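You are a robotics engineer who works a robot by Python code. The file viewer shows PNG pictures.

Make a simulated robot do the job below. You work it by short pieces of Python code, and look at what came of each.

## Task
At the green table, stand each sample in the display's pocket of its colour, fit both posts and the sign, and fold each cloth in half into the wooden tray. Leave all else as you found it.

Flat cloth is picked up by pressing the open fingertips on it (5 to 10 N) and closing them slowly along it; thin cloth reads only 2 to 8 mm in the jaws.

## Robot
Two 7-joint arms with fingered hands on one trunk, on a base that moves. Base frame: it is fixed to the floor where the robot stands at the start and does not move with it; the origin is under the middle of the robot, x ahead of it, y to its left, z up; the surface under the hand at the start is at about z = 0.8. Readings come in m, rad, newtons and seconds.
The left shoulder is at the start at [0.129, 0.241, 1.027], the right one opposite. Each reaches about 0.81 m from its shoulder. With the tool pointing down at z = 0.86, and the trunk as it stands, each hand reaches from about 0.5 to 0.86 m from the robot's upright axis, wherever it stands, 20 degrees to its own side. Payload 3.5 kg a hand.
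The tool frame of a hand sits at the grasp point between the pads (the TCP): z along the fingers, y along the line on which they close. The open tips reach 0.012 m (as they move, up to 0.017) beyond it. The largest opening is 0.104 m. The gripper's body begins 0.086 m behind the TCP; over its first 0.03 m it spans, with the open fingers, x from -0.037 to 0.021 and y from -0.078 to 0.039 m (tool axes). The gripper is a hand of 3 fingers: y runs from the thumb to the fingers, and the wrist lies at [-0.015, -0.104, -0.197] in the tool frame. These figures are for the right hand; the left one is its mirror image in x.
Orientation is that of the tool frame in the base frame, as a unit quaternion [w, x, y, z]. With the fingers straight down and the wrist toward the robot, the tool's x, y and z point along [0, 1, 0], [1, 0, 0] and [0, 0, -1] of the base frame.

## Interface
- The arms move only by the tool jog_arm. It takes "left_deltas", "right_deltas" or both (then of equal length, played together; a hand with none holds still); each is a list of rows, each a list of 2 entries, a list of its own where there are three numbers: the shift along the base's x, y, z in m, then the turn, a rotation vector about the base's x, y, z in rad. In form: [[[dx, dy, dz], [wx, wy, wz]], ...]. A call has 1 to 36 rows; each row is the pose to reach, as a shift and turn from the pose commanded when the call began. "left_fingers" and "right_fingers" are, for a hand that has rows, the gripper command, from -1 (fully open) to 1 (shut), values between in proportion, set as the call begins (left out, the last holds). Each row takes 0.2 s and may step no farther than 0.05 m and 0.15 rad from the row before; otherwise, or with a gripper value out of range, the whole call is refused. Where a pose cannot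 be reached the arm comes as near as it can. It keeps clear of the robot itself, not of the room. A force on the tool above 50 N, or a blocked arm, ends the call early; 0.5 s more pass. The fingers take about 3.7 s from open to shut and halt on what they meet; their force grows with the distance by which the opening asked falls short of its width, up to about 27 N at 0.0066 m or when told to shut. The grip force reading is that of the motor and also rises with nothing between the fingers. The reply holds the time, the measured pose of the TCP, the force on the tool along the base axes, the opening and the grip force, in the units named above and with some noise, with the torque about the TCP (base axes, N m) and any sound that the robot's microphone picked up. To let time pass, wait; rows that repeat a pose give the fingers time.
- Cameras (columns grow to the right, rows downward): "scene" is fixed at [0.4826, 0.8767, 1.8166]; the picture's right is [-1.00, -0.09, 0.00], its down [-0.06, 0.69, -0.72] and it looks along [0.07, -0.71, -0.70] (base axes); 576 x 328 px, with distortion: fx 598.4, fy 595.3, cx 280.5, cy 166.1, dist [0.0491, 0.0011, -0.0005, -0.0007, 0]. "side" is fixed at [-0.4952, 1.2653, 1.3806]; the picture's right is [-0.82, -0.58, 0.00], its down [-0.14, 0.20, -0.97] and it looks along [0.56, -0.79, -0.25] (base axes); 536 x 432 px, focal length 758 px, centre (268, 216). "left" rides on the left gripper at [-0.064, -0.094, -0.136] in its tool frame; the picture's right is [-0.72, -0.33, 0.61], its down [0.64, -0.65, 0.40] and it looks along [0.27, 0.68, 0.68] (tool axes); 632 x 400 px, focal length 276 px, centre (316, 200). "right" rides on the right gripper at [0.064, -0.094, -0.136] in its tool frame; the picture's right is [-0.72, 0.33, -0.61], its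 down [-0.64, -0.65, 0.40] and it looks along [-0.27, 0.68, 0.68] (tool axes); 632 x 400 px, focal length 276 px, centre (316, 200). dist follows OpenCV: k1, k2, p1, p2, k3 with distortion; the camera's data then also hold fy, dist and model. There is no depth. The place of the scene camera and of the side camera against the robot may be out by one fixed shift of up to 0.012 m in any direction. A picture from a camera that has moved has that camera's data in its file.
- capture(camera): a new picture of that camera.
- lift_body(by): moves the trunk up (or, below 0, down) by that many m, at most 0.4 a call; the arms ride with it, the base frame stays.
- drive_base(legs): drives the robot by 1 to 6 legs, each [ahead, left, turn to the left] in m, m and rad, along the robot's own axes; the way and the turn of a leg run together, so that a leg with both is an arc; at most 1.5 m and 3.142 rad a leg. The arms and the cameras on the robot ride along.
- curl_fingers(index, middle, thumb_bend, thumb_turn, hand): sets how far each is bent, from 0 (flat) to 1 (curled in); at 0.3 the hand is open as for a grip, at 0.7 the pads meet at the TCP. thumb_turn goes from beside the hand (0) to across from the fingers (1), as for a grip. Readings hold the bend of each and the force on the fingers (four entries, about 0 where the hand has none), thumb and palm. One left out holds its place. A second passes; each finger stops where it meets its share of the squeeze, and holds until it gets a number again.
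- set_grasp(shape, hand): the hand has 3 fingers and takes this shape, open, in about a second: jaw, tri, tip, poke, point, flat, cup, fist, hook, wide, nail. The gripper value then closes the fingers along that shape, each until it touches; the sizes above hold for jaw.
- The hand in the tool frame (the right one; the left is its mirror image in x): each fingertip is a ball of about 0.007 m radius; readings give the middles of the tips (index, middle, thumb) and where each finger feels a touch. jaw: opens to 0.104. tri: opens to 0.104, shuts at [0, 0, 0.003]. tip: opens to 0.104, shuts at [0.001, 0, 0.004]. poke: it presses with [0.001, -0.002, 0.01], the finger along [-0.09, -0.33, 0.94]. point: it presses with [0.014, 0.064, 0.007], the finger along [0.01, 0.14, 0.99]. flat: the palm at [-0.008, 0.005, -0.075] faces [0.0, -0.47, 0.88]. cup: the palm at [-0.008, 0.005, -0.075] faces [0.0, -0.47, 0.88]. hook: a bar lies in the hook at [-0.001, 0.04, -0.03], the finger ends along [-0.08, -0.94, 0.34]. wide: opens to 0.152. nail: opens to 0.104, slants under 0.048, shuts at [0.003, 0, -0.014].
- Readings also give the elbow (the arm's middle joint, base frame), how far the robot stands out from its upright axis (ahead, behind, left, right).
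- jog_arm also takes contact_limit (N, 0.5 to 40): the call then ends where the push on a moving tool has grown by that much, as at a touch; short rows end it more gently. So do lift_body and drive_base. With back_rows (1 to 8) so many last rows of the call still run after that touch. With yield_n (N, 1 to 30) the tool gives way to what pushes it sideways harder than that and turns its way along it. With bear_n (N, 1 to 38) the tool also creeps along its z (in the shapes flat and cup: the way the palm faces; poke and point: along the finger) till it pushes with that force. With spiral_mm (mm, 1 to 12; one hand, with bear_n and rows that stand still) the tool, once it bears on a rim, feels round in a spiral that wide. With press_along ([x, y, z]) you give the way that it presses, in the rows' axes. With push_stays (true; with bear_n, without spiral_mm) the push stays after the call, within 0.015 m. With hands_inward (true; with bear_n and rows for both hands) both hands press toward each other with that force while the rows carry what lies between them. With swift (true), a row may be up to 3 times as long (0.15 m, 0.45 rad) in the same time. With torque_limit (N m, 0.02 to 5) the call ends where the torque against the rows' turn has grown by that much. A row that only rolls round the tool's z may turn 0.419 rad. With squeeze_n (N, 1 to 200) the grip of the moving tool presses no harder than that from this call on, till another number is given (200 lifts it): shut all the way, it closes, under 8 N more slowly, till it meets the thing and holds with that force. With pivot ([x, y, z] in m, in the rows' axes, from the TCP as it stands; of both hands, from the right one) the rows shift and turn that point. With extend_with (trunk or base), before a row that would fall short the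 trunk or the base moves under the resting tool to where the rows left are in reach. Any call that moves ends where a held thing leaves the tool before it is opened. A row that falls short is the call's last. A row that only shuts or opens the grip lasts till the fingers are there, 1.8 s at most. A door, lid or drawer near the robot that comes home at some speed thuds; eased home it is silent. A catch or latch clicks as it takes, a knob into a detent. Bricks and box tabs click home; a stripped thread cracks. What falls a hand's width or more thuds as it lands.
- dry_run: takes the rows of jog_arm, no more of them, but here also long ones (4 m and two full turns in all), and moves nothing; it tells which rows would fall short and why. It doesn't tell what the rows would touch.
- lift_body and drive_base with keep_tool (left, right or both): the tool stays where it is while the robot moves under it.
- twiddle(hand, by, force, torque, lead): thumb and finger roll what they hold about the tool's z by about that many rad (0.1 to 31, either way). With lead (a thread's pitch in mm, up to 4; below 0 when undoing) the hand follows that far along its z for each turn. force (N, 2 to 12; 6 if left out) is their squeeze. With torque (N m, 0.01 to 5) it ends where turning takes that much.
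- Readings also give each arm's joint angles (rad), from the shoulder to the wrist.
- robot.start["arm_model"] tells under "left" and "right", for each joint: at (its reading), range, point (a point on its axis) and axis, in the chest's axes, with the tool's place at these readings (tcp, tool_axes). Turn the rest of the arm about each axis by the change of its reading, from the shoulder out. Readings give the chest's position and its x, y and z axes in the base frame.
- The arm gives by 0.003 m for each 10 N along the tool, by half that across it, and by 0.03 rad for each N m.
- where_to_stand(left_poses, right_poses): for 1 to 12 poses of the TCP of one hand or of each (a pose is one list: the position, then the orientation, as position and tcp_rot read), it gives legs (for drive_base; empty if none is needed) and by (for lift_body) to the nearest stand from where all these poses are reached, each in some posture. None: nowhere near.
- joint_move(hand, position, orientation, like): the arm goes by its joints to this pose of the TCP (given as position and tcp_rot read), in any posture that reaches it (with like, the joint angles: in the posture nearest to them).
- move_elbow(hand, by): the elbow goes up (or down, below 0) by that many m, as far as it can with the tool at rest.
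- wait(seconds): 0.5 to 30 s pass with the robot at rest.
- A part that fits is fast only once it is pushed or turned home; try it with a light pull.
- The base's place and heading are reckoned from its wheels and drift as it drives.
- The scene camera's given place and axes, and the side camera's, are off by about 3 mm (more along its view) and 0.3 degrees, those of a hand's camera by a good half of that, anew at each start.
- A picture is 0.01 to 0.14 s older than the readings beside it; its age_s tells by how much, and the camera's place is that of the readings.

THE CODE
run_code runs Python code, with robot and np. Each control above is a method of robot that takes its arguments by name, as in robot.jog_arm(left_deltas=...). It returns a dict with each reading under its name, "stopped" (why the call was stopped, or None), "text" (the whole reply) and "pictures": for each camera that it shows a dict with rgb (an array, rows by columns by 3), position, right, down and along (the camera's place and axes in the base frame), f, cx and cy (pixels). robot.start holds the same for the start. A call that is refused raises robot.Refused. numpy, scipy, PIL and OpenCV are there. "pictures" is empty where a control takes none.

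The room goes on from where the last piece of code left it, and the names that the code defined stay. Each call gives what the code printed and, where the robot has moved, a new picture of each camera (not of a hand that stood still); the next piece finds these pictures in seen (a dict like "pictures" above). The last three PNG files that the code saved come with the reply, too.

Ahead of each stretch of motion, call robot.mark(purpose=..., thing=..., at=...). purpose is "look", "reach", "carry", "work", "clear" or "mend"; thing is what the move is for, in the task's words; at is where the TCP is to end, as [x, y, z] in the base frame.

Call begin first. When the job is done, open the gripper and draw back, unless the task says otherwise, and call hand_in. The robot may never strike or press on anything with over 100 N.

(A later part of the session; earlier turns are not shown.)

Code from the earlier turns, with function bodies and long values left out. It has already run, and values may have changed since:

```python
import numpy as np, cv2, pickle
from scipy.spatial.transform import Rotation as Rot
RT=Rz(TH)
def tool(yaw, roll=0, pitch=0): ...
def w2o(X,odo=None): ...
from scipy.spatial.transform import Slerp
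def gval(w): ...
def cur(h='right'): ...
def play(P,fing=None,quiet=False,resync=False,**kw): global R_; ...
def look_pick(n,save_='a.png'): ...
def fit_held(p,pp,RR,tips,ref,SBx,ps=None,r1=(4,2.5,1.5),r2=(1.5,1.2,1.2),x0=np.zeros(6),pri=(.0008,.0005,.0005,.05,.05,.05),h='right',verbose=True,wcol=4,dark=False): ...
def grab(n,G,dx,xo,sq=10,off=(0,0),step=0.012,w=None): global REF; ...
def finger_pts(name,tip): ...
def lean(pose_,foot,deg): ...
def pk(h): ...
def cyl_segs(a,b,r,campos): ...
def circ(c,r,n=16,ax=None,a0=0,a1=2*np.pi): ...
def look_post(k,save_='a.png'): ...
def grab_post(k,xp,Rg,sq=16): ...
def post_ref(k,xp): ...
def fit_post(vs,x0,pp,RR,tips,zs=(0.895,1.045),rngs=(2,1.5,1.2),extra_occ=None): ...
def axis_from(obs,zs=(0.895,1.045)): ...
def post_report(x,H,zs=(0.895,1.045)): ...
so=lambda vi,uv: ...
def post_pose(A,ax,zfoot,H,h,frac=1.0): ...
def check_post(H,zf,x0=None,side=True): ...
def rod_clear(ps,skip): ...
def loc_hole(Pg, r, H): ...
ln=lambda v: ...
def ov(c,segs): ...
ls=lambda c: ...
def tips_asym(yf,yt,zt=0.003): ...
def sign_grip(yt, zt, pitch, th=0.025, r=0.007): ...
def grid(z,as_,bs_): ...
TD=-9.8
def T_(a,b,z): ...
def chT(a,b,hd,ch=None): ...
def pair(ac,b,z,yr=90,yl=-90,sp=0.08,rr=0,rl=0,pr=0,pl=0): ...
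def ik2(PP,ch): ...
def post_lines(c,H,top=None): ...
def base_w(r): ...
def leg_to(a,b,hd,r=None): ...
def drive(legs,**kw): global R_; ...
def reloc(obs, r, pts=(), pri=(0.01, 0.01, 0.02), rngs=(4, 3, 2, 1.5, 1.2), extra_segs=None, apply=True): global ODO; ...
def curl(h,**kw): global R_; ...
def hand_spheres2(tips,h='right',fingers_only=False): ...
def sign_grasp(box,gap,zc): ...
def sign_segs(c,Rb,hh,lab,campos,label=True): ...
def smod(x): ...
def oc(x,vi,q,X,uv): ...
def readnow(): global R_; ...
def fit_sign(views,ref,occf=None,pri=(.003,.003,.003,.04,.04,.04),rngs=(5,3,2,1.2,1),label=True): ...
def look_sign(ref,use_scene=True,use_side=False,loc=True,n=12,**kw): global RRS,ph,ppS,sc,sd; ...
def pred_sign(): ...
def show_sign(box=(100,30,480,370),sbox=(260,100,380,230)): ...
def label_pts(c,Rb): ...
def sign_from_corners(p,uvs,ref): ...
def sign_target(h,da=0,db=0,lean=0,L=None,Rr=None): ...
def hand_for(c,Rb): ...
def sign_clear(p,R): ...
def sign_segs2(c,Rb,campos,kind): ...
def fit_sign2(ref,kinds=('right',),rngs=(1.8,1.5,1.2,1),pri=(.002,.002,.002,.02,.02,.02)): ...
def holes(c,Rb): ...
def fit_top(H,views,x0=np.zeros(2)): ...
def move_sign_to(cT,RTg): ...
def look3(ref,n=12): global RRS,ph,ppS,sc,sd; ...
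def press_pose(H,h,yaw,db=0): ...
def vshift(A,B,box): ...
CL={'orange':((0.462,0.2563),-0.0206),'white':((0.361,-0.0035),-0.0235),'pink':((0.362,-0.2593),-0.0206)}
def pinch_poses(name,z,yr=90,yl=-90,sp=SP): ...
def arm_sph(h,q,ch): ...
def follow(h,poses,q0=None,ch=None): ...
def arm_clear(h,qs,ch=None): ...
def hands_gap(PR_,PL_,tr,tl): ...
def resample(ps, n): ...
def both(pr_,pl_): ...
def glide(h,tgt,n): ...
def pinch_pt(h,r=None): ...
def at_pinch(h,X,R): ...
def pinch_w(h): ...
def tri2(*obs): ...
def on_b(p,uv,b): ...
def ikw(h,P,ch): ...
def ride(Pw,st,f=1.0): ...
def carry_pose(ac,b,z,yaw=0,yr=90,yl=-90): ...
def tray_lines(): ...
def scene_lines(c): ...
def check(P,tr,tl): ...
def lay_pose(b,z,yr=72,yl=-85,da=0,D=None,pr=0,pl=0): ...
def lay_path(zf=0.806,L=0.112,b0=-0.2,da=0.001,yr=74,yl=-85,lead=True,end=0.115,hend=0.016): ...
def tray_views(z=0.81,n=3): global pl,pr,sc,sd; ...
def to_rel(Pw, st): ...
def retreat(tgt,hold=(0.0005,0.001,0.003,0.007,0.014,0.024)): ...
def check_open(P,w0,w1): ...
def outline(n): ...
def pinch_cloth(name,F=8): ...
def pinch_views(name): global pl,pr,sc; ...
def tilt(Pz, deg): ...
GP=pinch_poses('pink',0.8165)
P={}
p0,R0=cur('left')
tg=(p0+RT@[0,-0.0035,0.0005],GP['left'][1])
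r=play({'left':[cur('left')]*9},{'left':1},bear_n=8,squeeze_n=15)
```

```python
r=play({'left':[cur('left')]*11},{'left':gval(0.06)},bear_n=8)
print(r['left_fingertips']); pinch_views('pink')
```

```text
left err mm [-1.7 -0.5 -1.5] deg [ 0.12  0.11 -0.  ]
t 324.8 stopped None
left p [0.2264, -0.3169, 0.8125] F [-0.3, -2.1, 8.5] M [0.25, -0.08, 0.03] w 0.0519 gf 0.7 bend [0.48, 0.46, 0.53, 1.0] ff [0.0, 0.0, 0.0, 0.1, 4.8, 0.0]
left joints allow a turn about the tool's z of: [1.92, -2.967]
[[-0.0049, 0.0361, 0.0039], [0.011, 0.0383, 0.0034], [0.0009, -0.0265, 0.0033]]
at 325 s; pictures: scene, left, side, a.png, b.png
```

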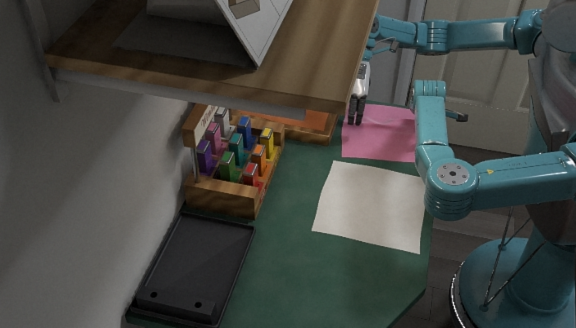

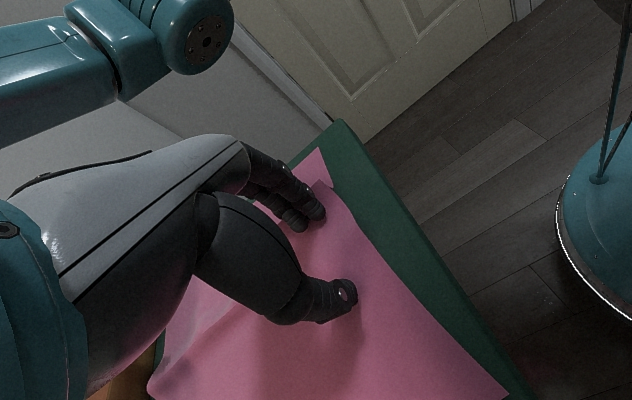

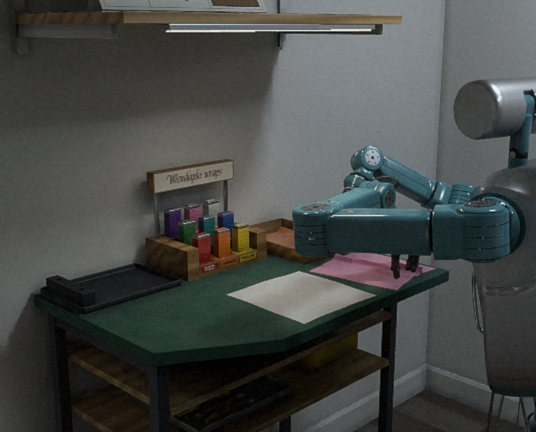

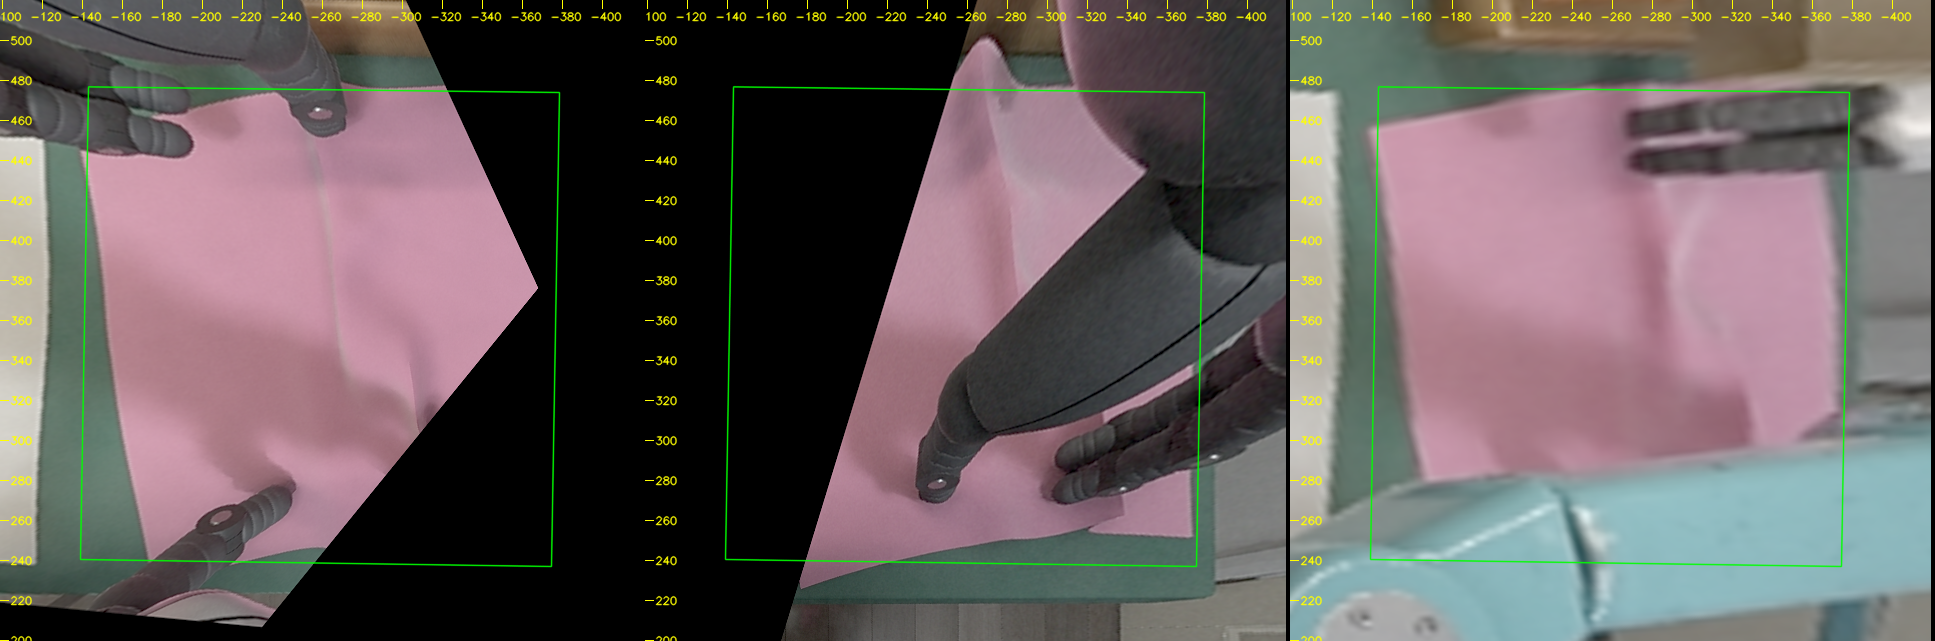

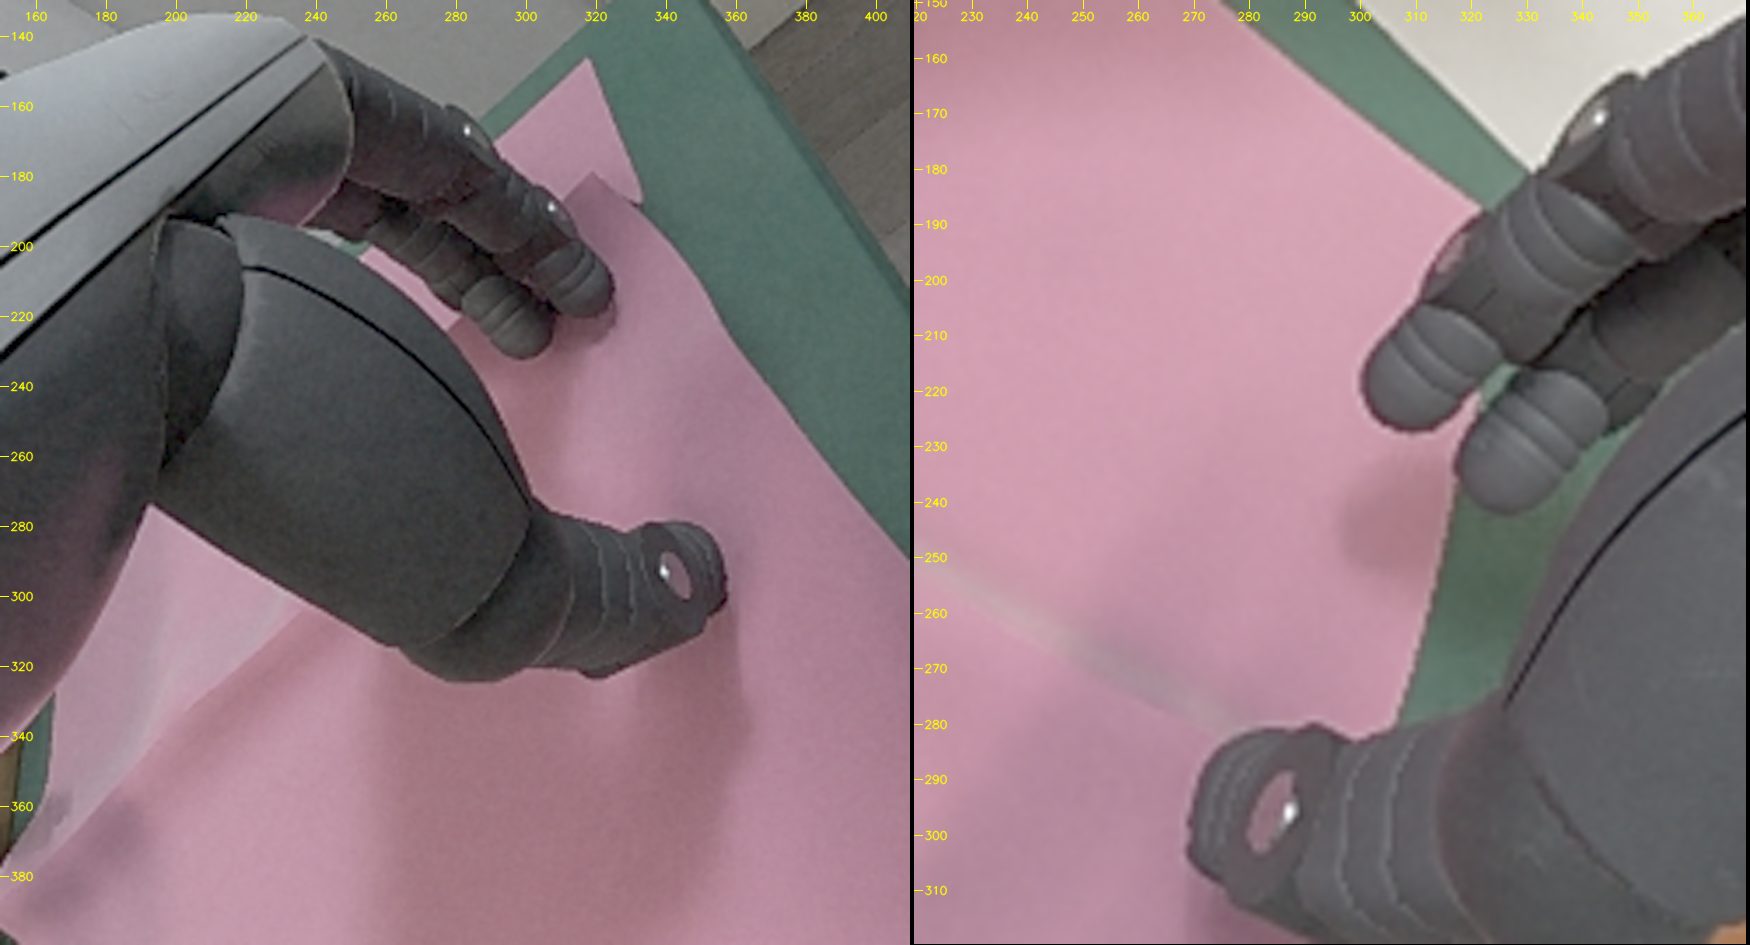

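```python
Rl=tool(TD-90+11,0,0); gl=np.array([0.0012,-0.0004,0])
tg=(T_(0.285,-0.285,0.8165)-Rl@gl,Rl)
p0,R0=cur('left'); Sl=Slerp([0,1],Rot.from_matrix([R0,Rl]))
zs=[0.819,0.826,0.832,0.835,0.836,0.835,0.832,0.827,0.823,0.821]; fs=[0,0,0.08,0.25,0.5,0.75,0.92,1,1,1]
r=play({'left':[(np.r_[(p0+(tg[0]-p0)*f)[:2],z],Sl(f).as_matrix()) for f,z in zip(fs,zs)]},{'left':gval(0.027)},resync=True)
print(r['left_fingertips'],(cur('left')[0]@RT).round(4),tg[0]@RT); pinch_views('pink')
```

```text
left err mm [-5.4 17.6  6.1] deg [-0.34 -0.23 -6.47]
t 325.7 stopped stopped in row 3 (left hand): the held thing left the tool; the commanded pose is now the measured one
left p [0.2272, -0.3176, 0.8271] F [-0.4, -0.7, 0.0] M [0.12, -0.05, -0.01] w 0.0333 gf 6.2 bend [0.57, 0.54, 0.61, 1.0] ff [0.0, 0.0, 0.1, 0.1, 0.0, 0.0]
left joints allow a turn about the tool's z of: [2.967, -2.967] | stopped in row 3 (left hand): the held thing left the tool; the commanded pose is now the measured one
[[-0.0065, 0.0237, 0.0047], [0.0104, 0.0285, 0.0042], [0.0004, -0.0169, 0.002]] [ 0.2755 -0.2692  0.8271] [ 0.2839 -0.2856  0.8165]
at 326 s; pictures: scene, left, side, a.png, b.png
```

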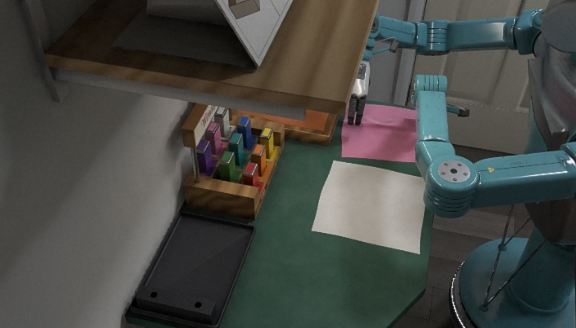

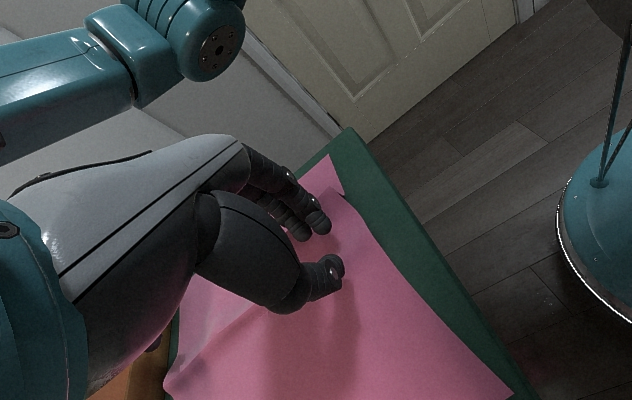

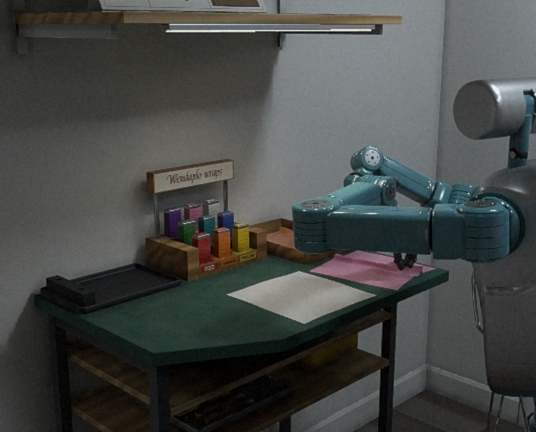

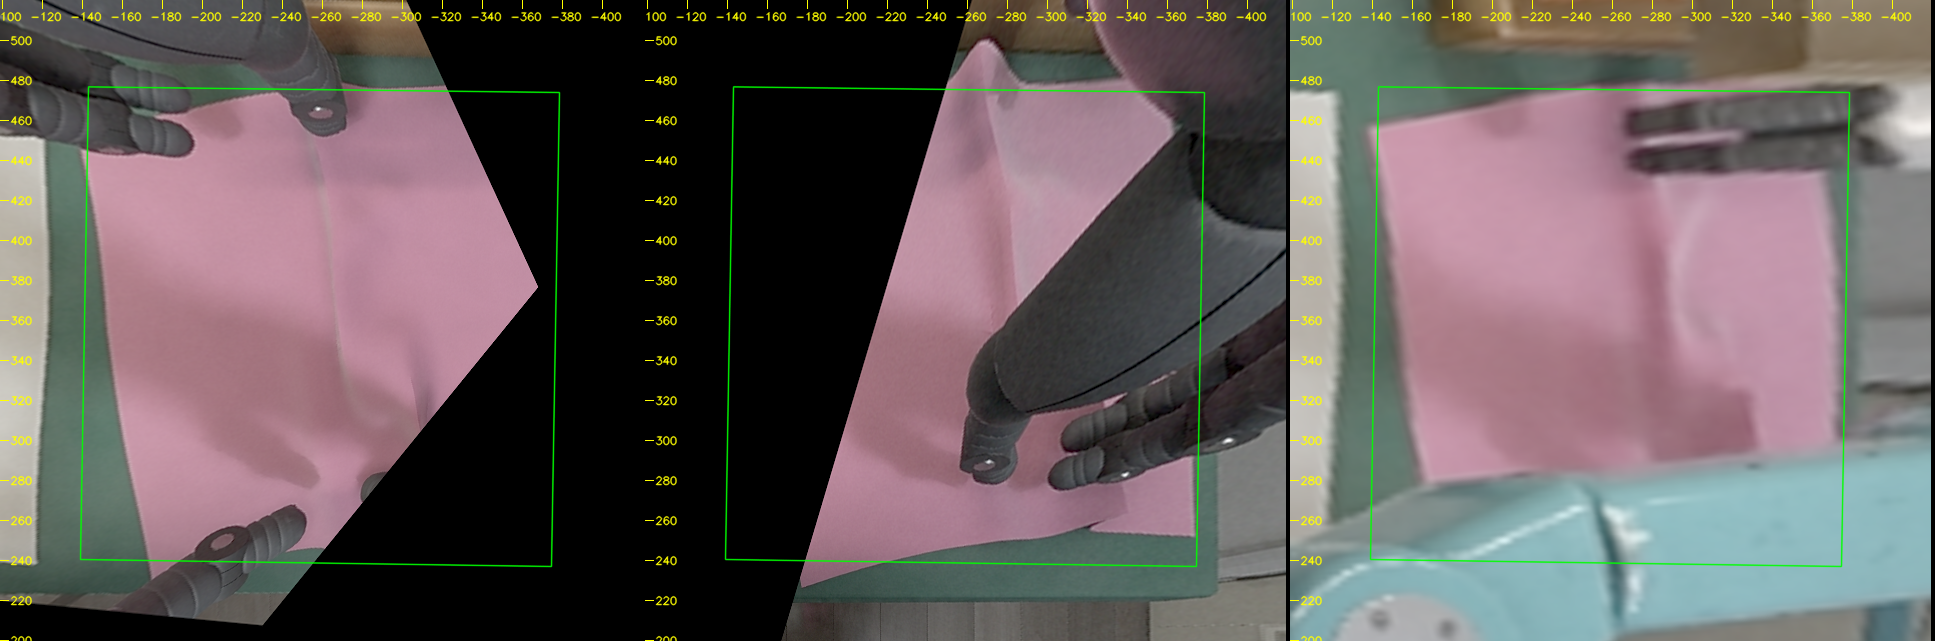

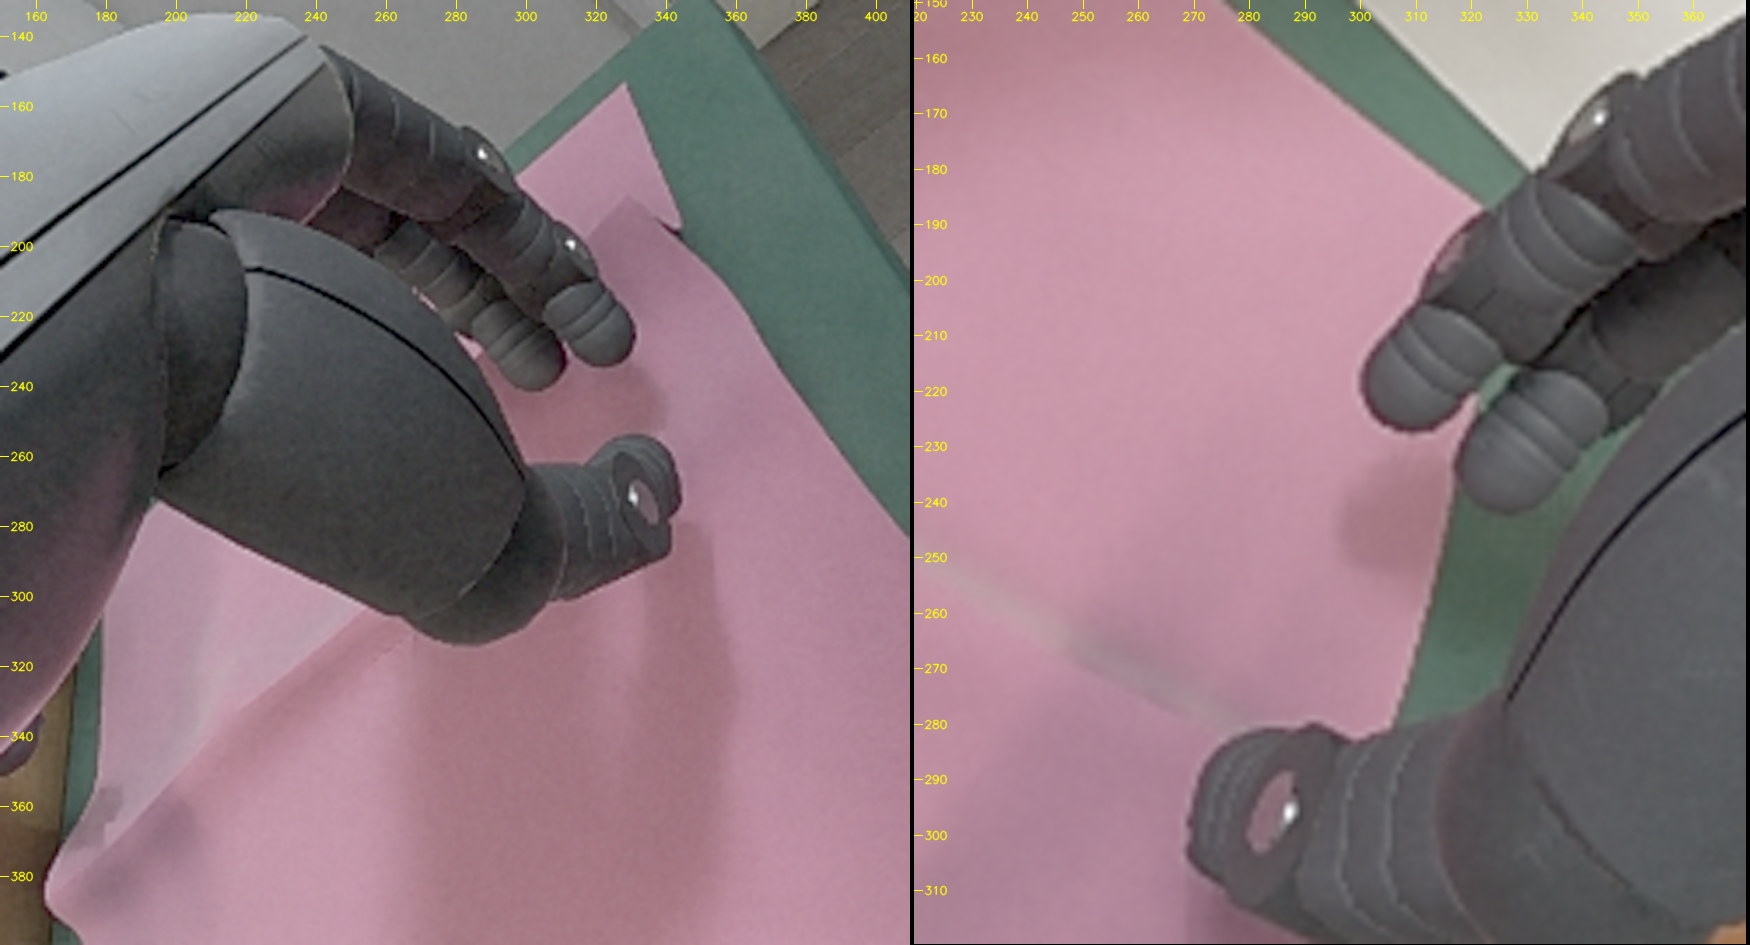

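```python
p0,R0=cur('left'); Sl=Slerp([0,1],Rot.from_matrix([R0,Rl]))
zs=[0.828,0.828,0.826,0.823,0.819,0.8165]; fs=[0.15,0.45,0.75,0.93,1,1]
r=play({'left':[(np.r_[(p0+(tg[0]-p0)*f)[:2],z],Sl(f).as_matrix()) for f,z in zip(fs,zs)]},{'left':gval(0.027)},resync=True)
print(r['left_fingertips'],(cur('left')[0]@RT).round(4),tg[0]@RT); pinch_views('pink')
```

```text
left err mm [ 0.2  0.2 -0.1] deg [-0.23 -0.12  0.07]
t 327.3 stopped None
left p [0.2328, -0.335, 0.8164] F [0.0, -0.5, 0.3] M [0.08, 0.0, -0.01] w 0.0279 gf 0.0 bend [0.6, 0.6, 0.59, 1.0] ff [0.0, 0.1, 0.0, 0.0, 0.1, 0.0]
left joints allow a turn about the tool's z of: [1.745, -2.793]
[[-0.0057, 0.0209, 0.0033], [0.0109, 0.0207, 0.0042], [0.0001, -0.0218, 0.0035]] [ 0.284  -0.2854  0.8164] [ 0.2839 -0.2856  0.8165]
at 327 s; pictures: scene, left, side, a.png, b.png
```

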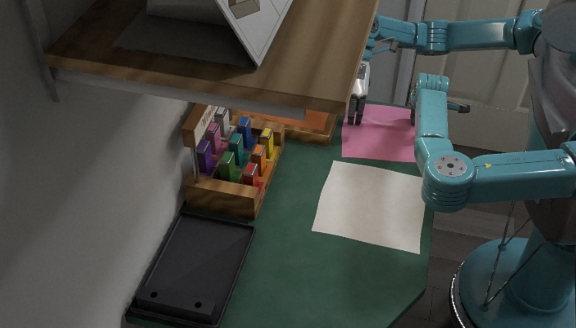

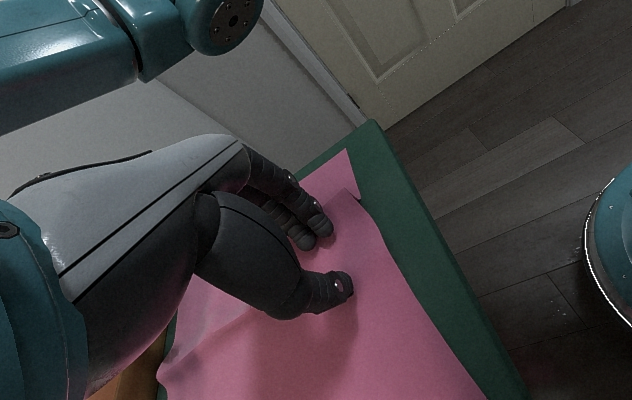

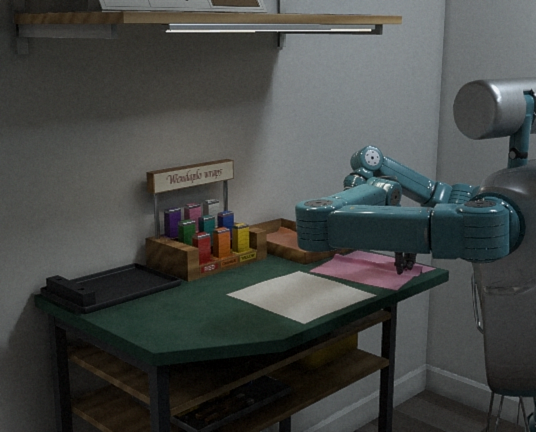

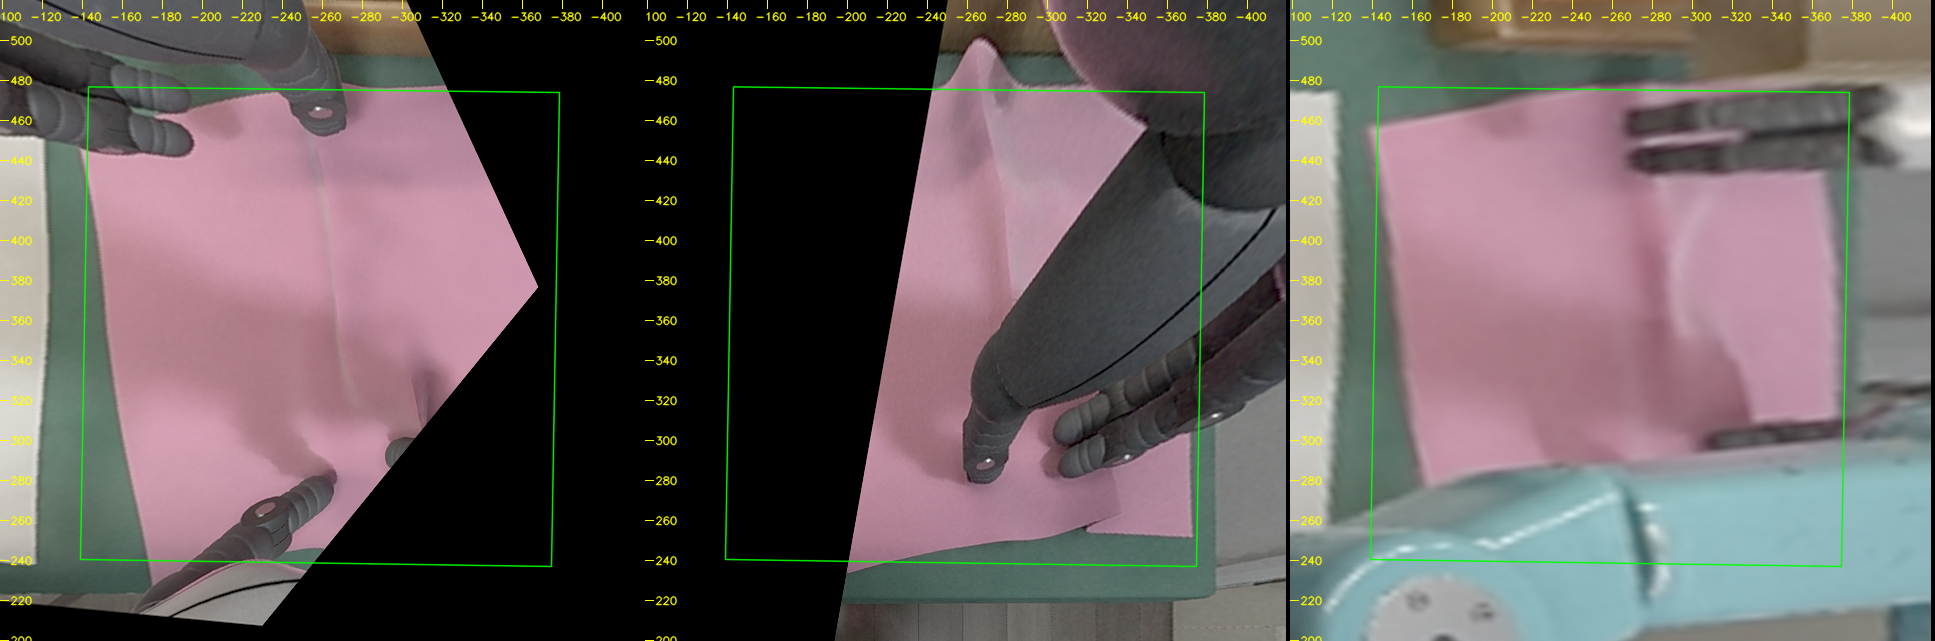

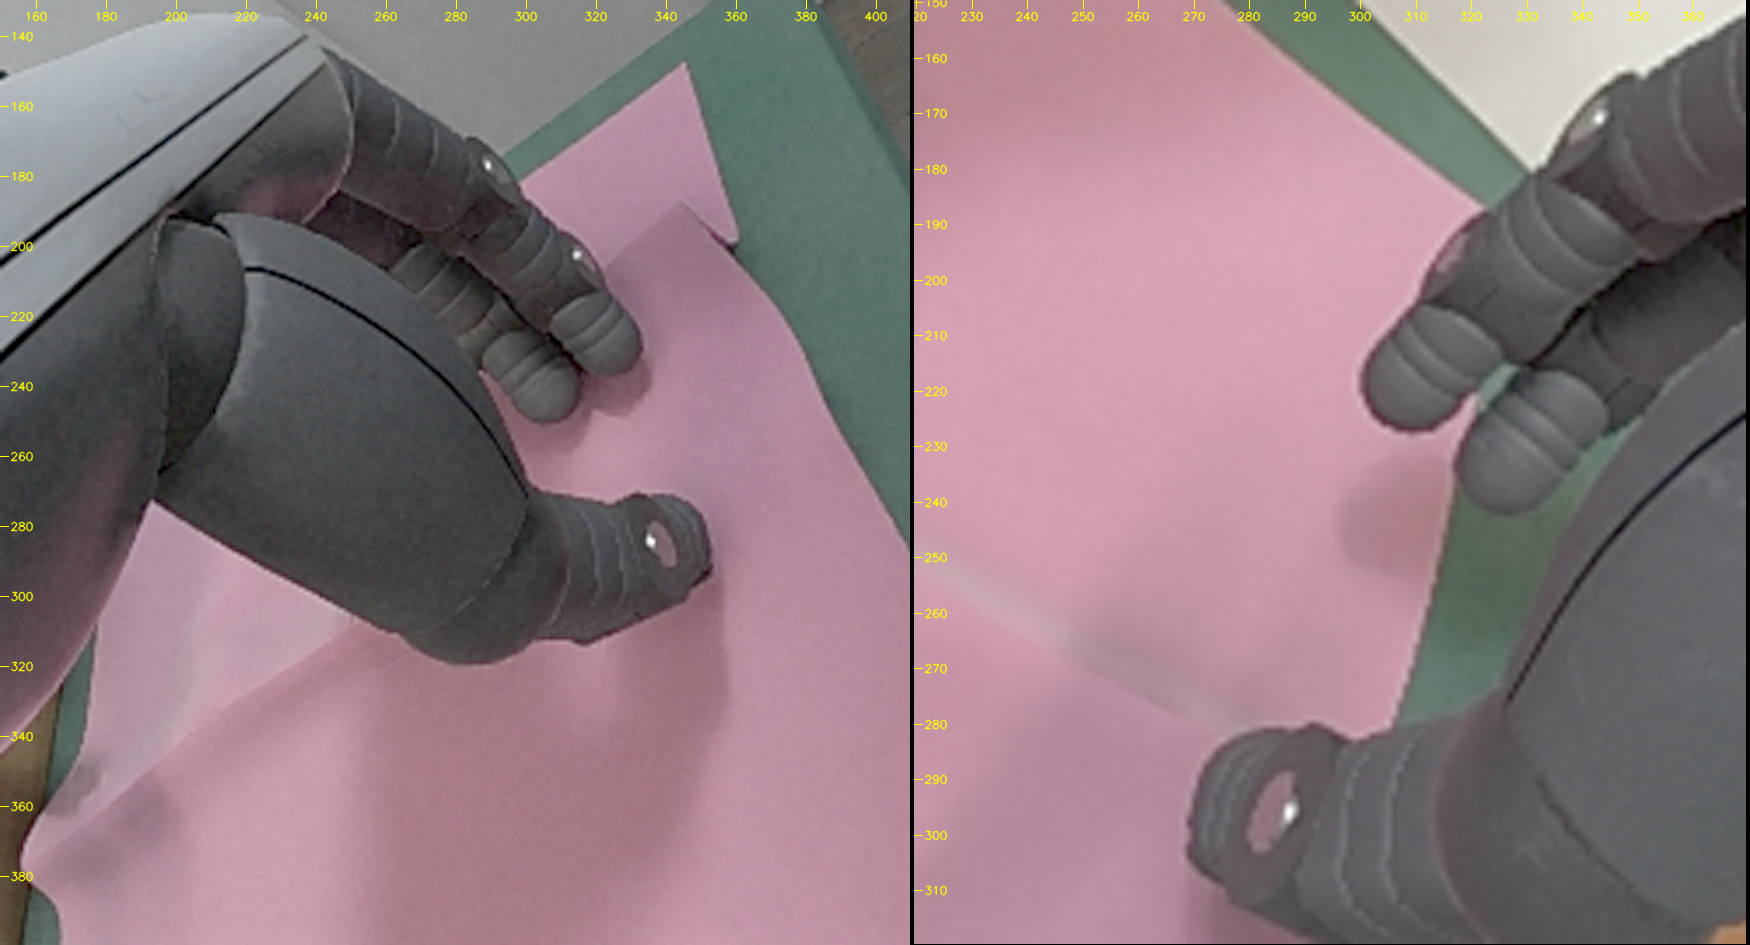

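```python
r=play({'left':[cur('left')]*4},bear_n=6)
r=play({'left':[cur('left')]*8},{'left':1},bear_n=6,squeeze_n=15)
print(r['left_fingertips']); pinch_views('pink')
```

```text
left err mm [ 0.  -0.8 -3.9] deg [-0.11 -0.12  0.  ]
t 328.3 stopped None
left p [0.2328, -0.3358, 0.8125] F [-0.3, 0.9, 9.1] M [0.26, -0.01, -0.01] w 0.0285 gf 0.1 bend [0.6, 0.6, 0.59, 1.0] ff [0.0, 0.0, 0.1, 0.0, 3.6, 0.1]
left joints allow a turn about the tool's z of: [1.745, -2.793]
left err mm [-0.3  1.1  0.9] deg [0.23 0.12 0.  ]
t 332.0 stopped None
left p [0.2325, -0.3347, 0.8134] F [-0.9, 2.7, 5.2] M [0.16, -0.04, 0.03] w 0.0 gf 14.8 bend [0.71, 0.72, 0.7, 1.0] ff [0.0, 0.1, 0.0, 0.0, 0.1, 0.1]
left joints allow a turn about the tool's z of: [1.745, -2.793]
[[-0.0057, -0.0022, 0.0034], [0.0094, -0.0021, 0.0037], [0.0005, -0.0066, 0.0051]]
at 332 s; pictures: scene, left, side, a.png, b.png
```

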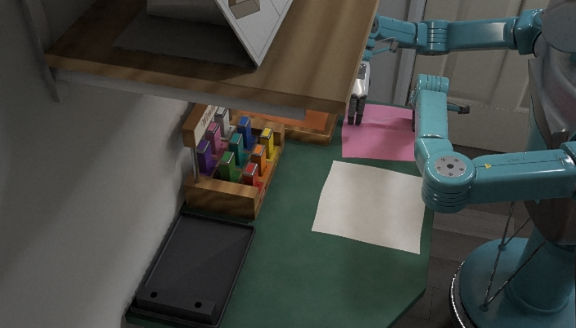

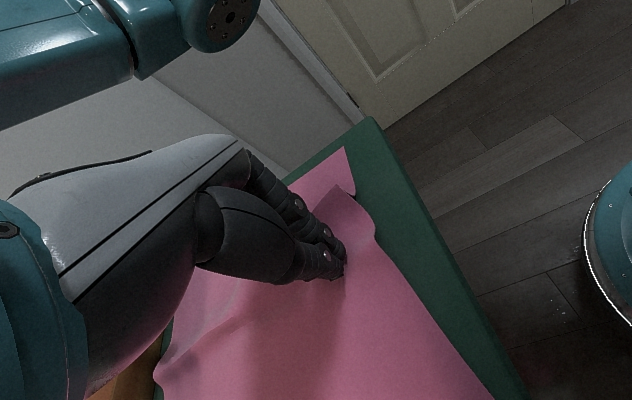

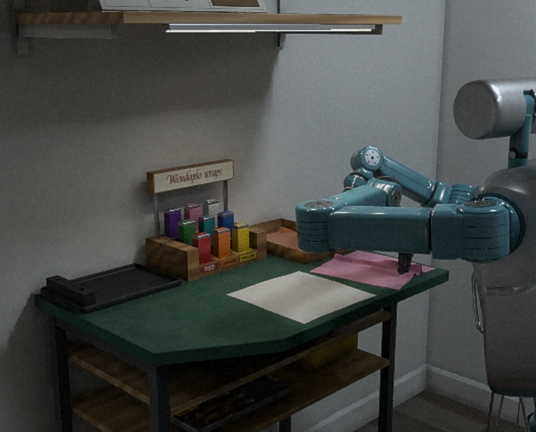

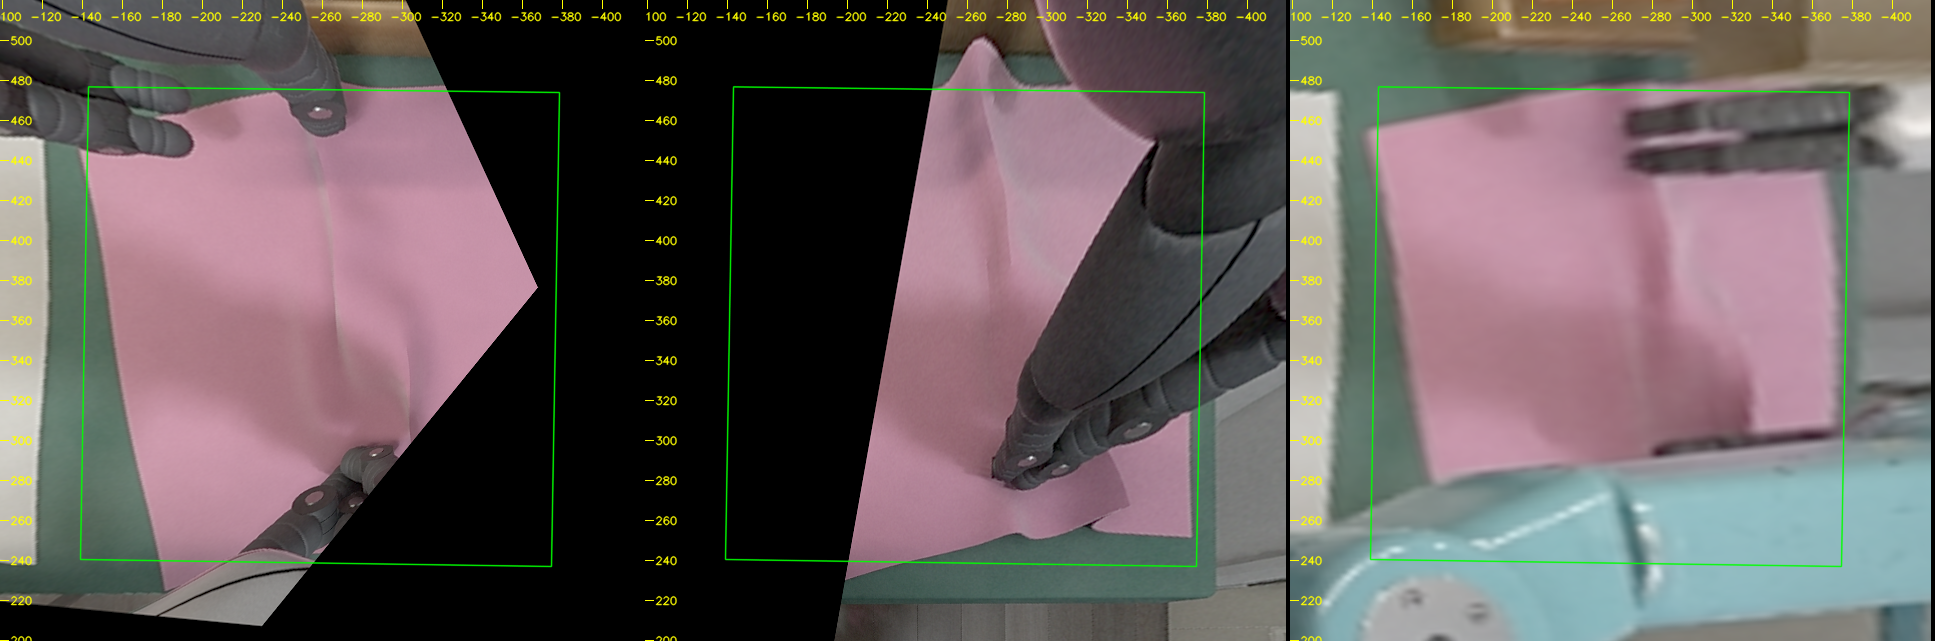

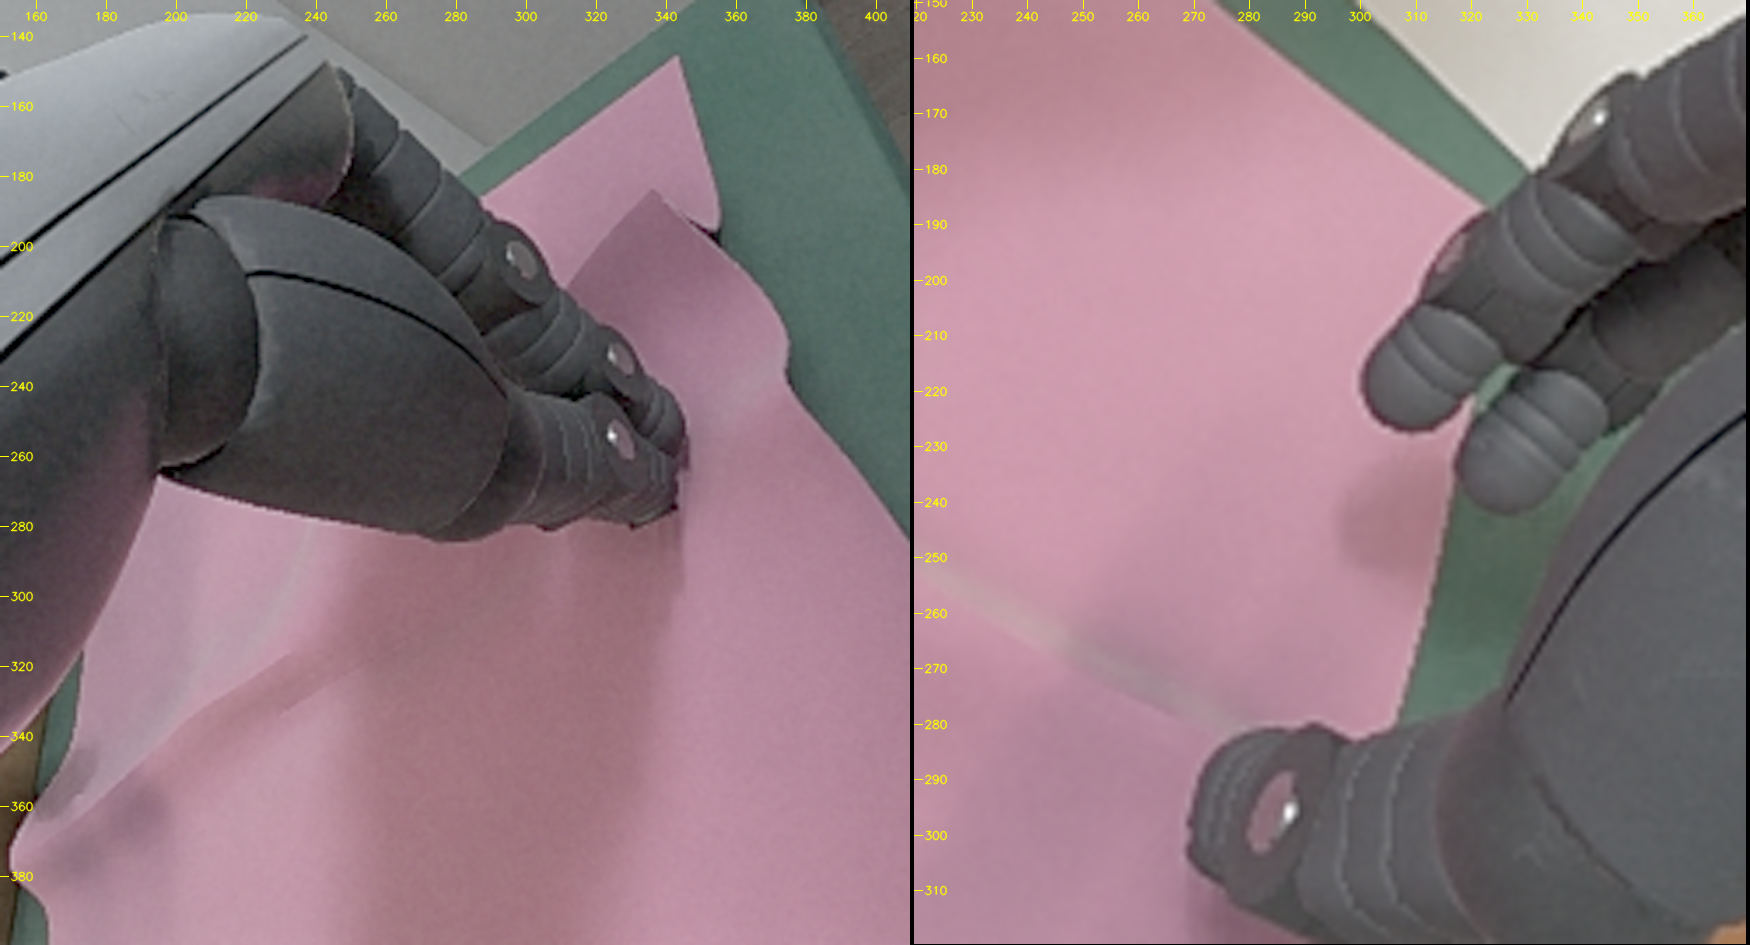

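```python
Rr=tool(TD+90+5,0,0.3); gr=np.array([-0.0012,-0.0004,0])
tgR=(T_(0.443,-0.265,0.8165)-Rr@gr,Rr)
p0,R0=cur('left'); Rl2=tool(TD-90+8,0,0)
pl_=[(p0+[0,0,z]+RT@[0,-0.008*f,0],R0) for z,f in((0.004,0),(0.01,0),(0.02,0.1),(0.032,0.35),(0.043,0.65),(0.05,0.9),(0.053,1),(0.054,1))]
robot.mark(purpose='mend',thing='cloth',at=w2o(tgR[0]).tolist())
r=play({'right':glide('right',tgR,8),'left':pl_},{'left':gval(0.048),'right':gval(0.048)},resync=True)
if r['stopped'] is None:
    r=play({'right':[cur('right')]*4},bear_n=6)
    r=play({'right':[cur('right')]*11},{'right':1},bear_n=6,squeeze_n=15)
    print(r['right_fingertips'])
pinch_views('pink')
```

```text
right err mm [ 0.6 -0.3  0.4] deg [ 0.03 -0.22 -0.35]
left err mm [ 0.1 -0.1 -3. ] deg [-0.11 -0.   -0.  ]
t 333.9 stopped None
right p [0.3923, -0.3421, 0.8169] F [-0.2, -0.5, -0.1] M [0.04, -0.01, 0.0] w 0.0474 gf 0.0 bend [0.52, 0.52, 0.53, 1.0] ff [0.1, 0.0, 0.0, 0.1, 0.0, 0.1]
left p [0.2312, -0.3427, 0.8644] F [-0.2, -0.5, -0.1] M [0.07, -0.02, 0.0] w 0.0474 gf 0.2 bend [0.51, 0.51, 0.53, 1.0] ff [0.0, 0.0, 0.0, 0.0, 0.0, 0.0]
left joints allow a turn about the tool's z of: [2.094, -2.618] | right joints allow a turn about the tool's z of: [1.571, -1.222]
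right err mm [ 0.   0.7 -5.1] deg [-0.1   0.23  0.34]
t 335.0 stopped None
right p [0.3923, -0.3414, 0.8118] F [0.0, 0.1, 7.2] M [-0.18, -0.02, -0.03] w 0.048 gf 0.0 bend [0.52, 0.52, 0.52, 1.0] ff [0.1, 0.0, 0.1, 0.0, 0.1, 0.0]
right joints allow a turn about the tool's z of: [1.396, -1.222]
right err mm [ 0.5  0.  -0.6] deg [ 0.1  -0.23  0.11]
t 339.7 stopped None
right p [0.3928, -0.3414, 0.8112] F [2.4, 0.9, 5.5] M [-0.05, -0.06, 0.04] w 0.0039 gf 15.4 bend [0.71, 0.72, 0.65, 1.0] ff [0.0, 0.1, 0.1, 0.0, 0.1, 0.1]
right joints allow a turn about the tool's z of: [1.396, -1.222]
[[0.0057, 0.0052, 0.0014], [-0.01, -0.002, 0.0036], [0.0027, -0.0103, 0.0012]]
at 340 s; pictures: scene, right, left, side, a.png, b.png
```

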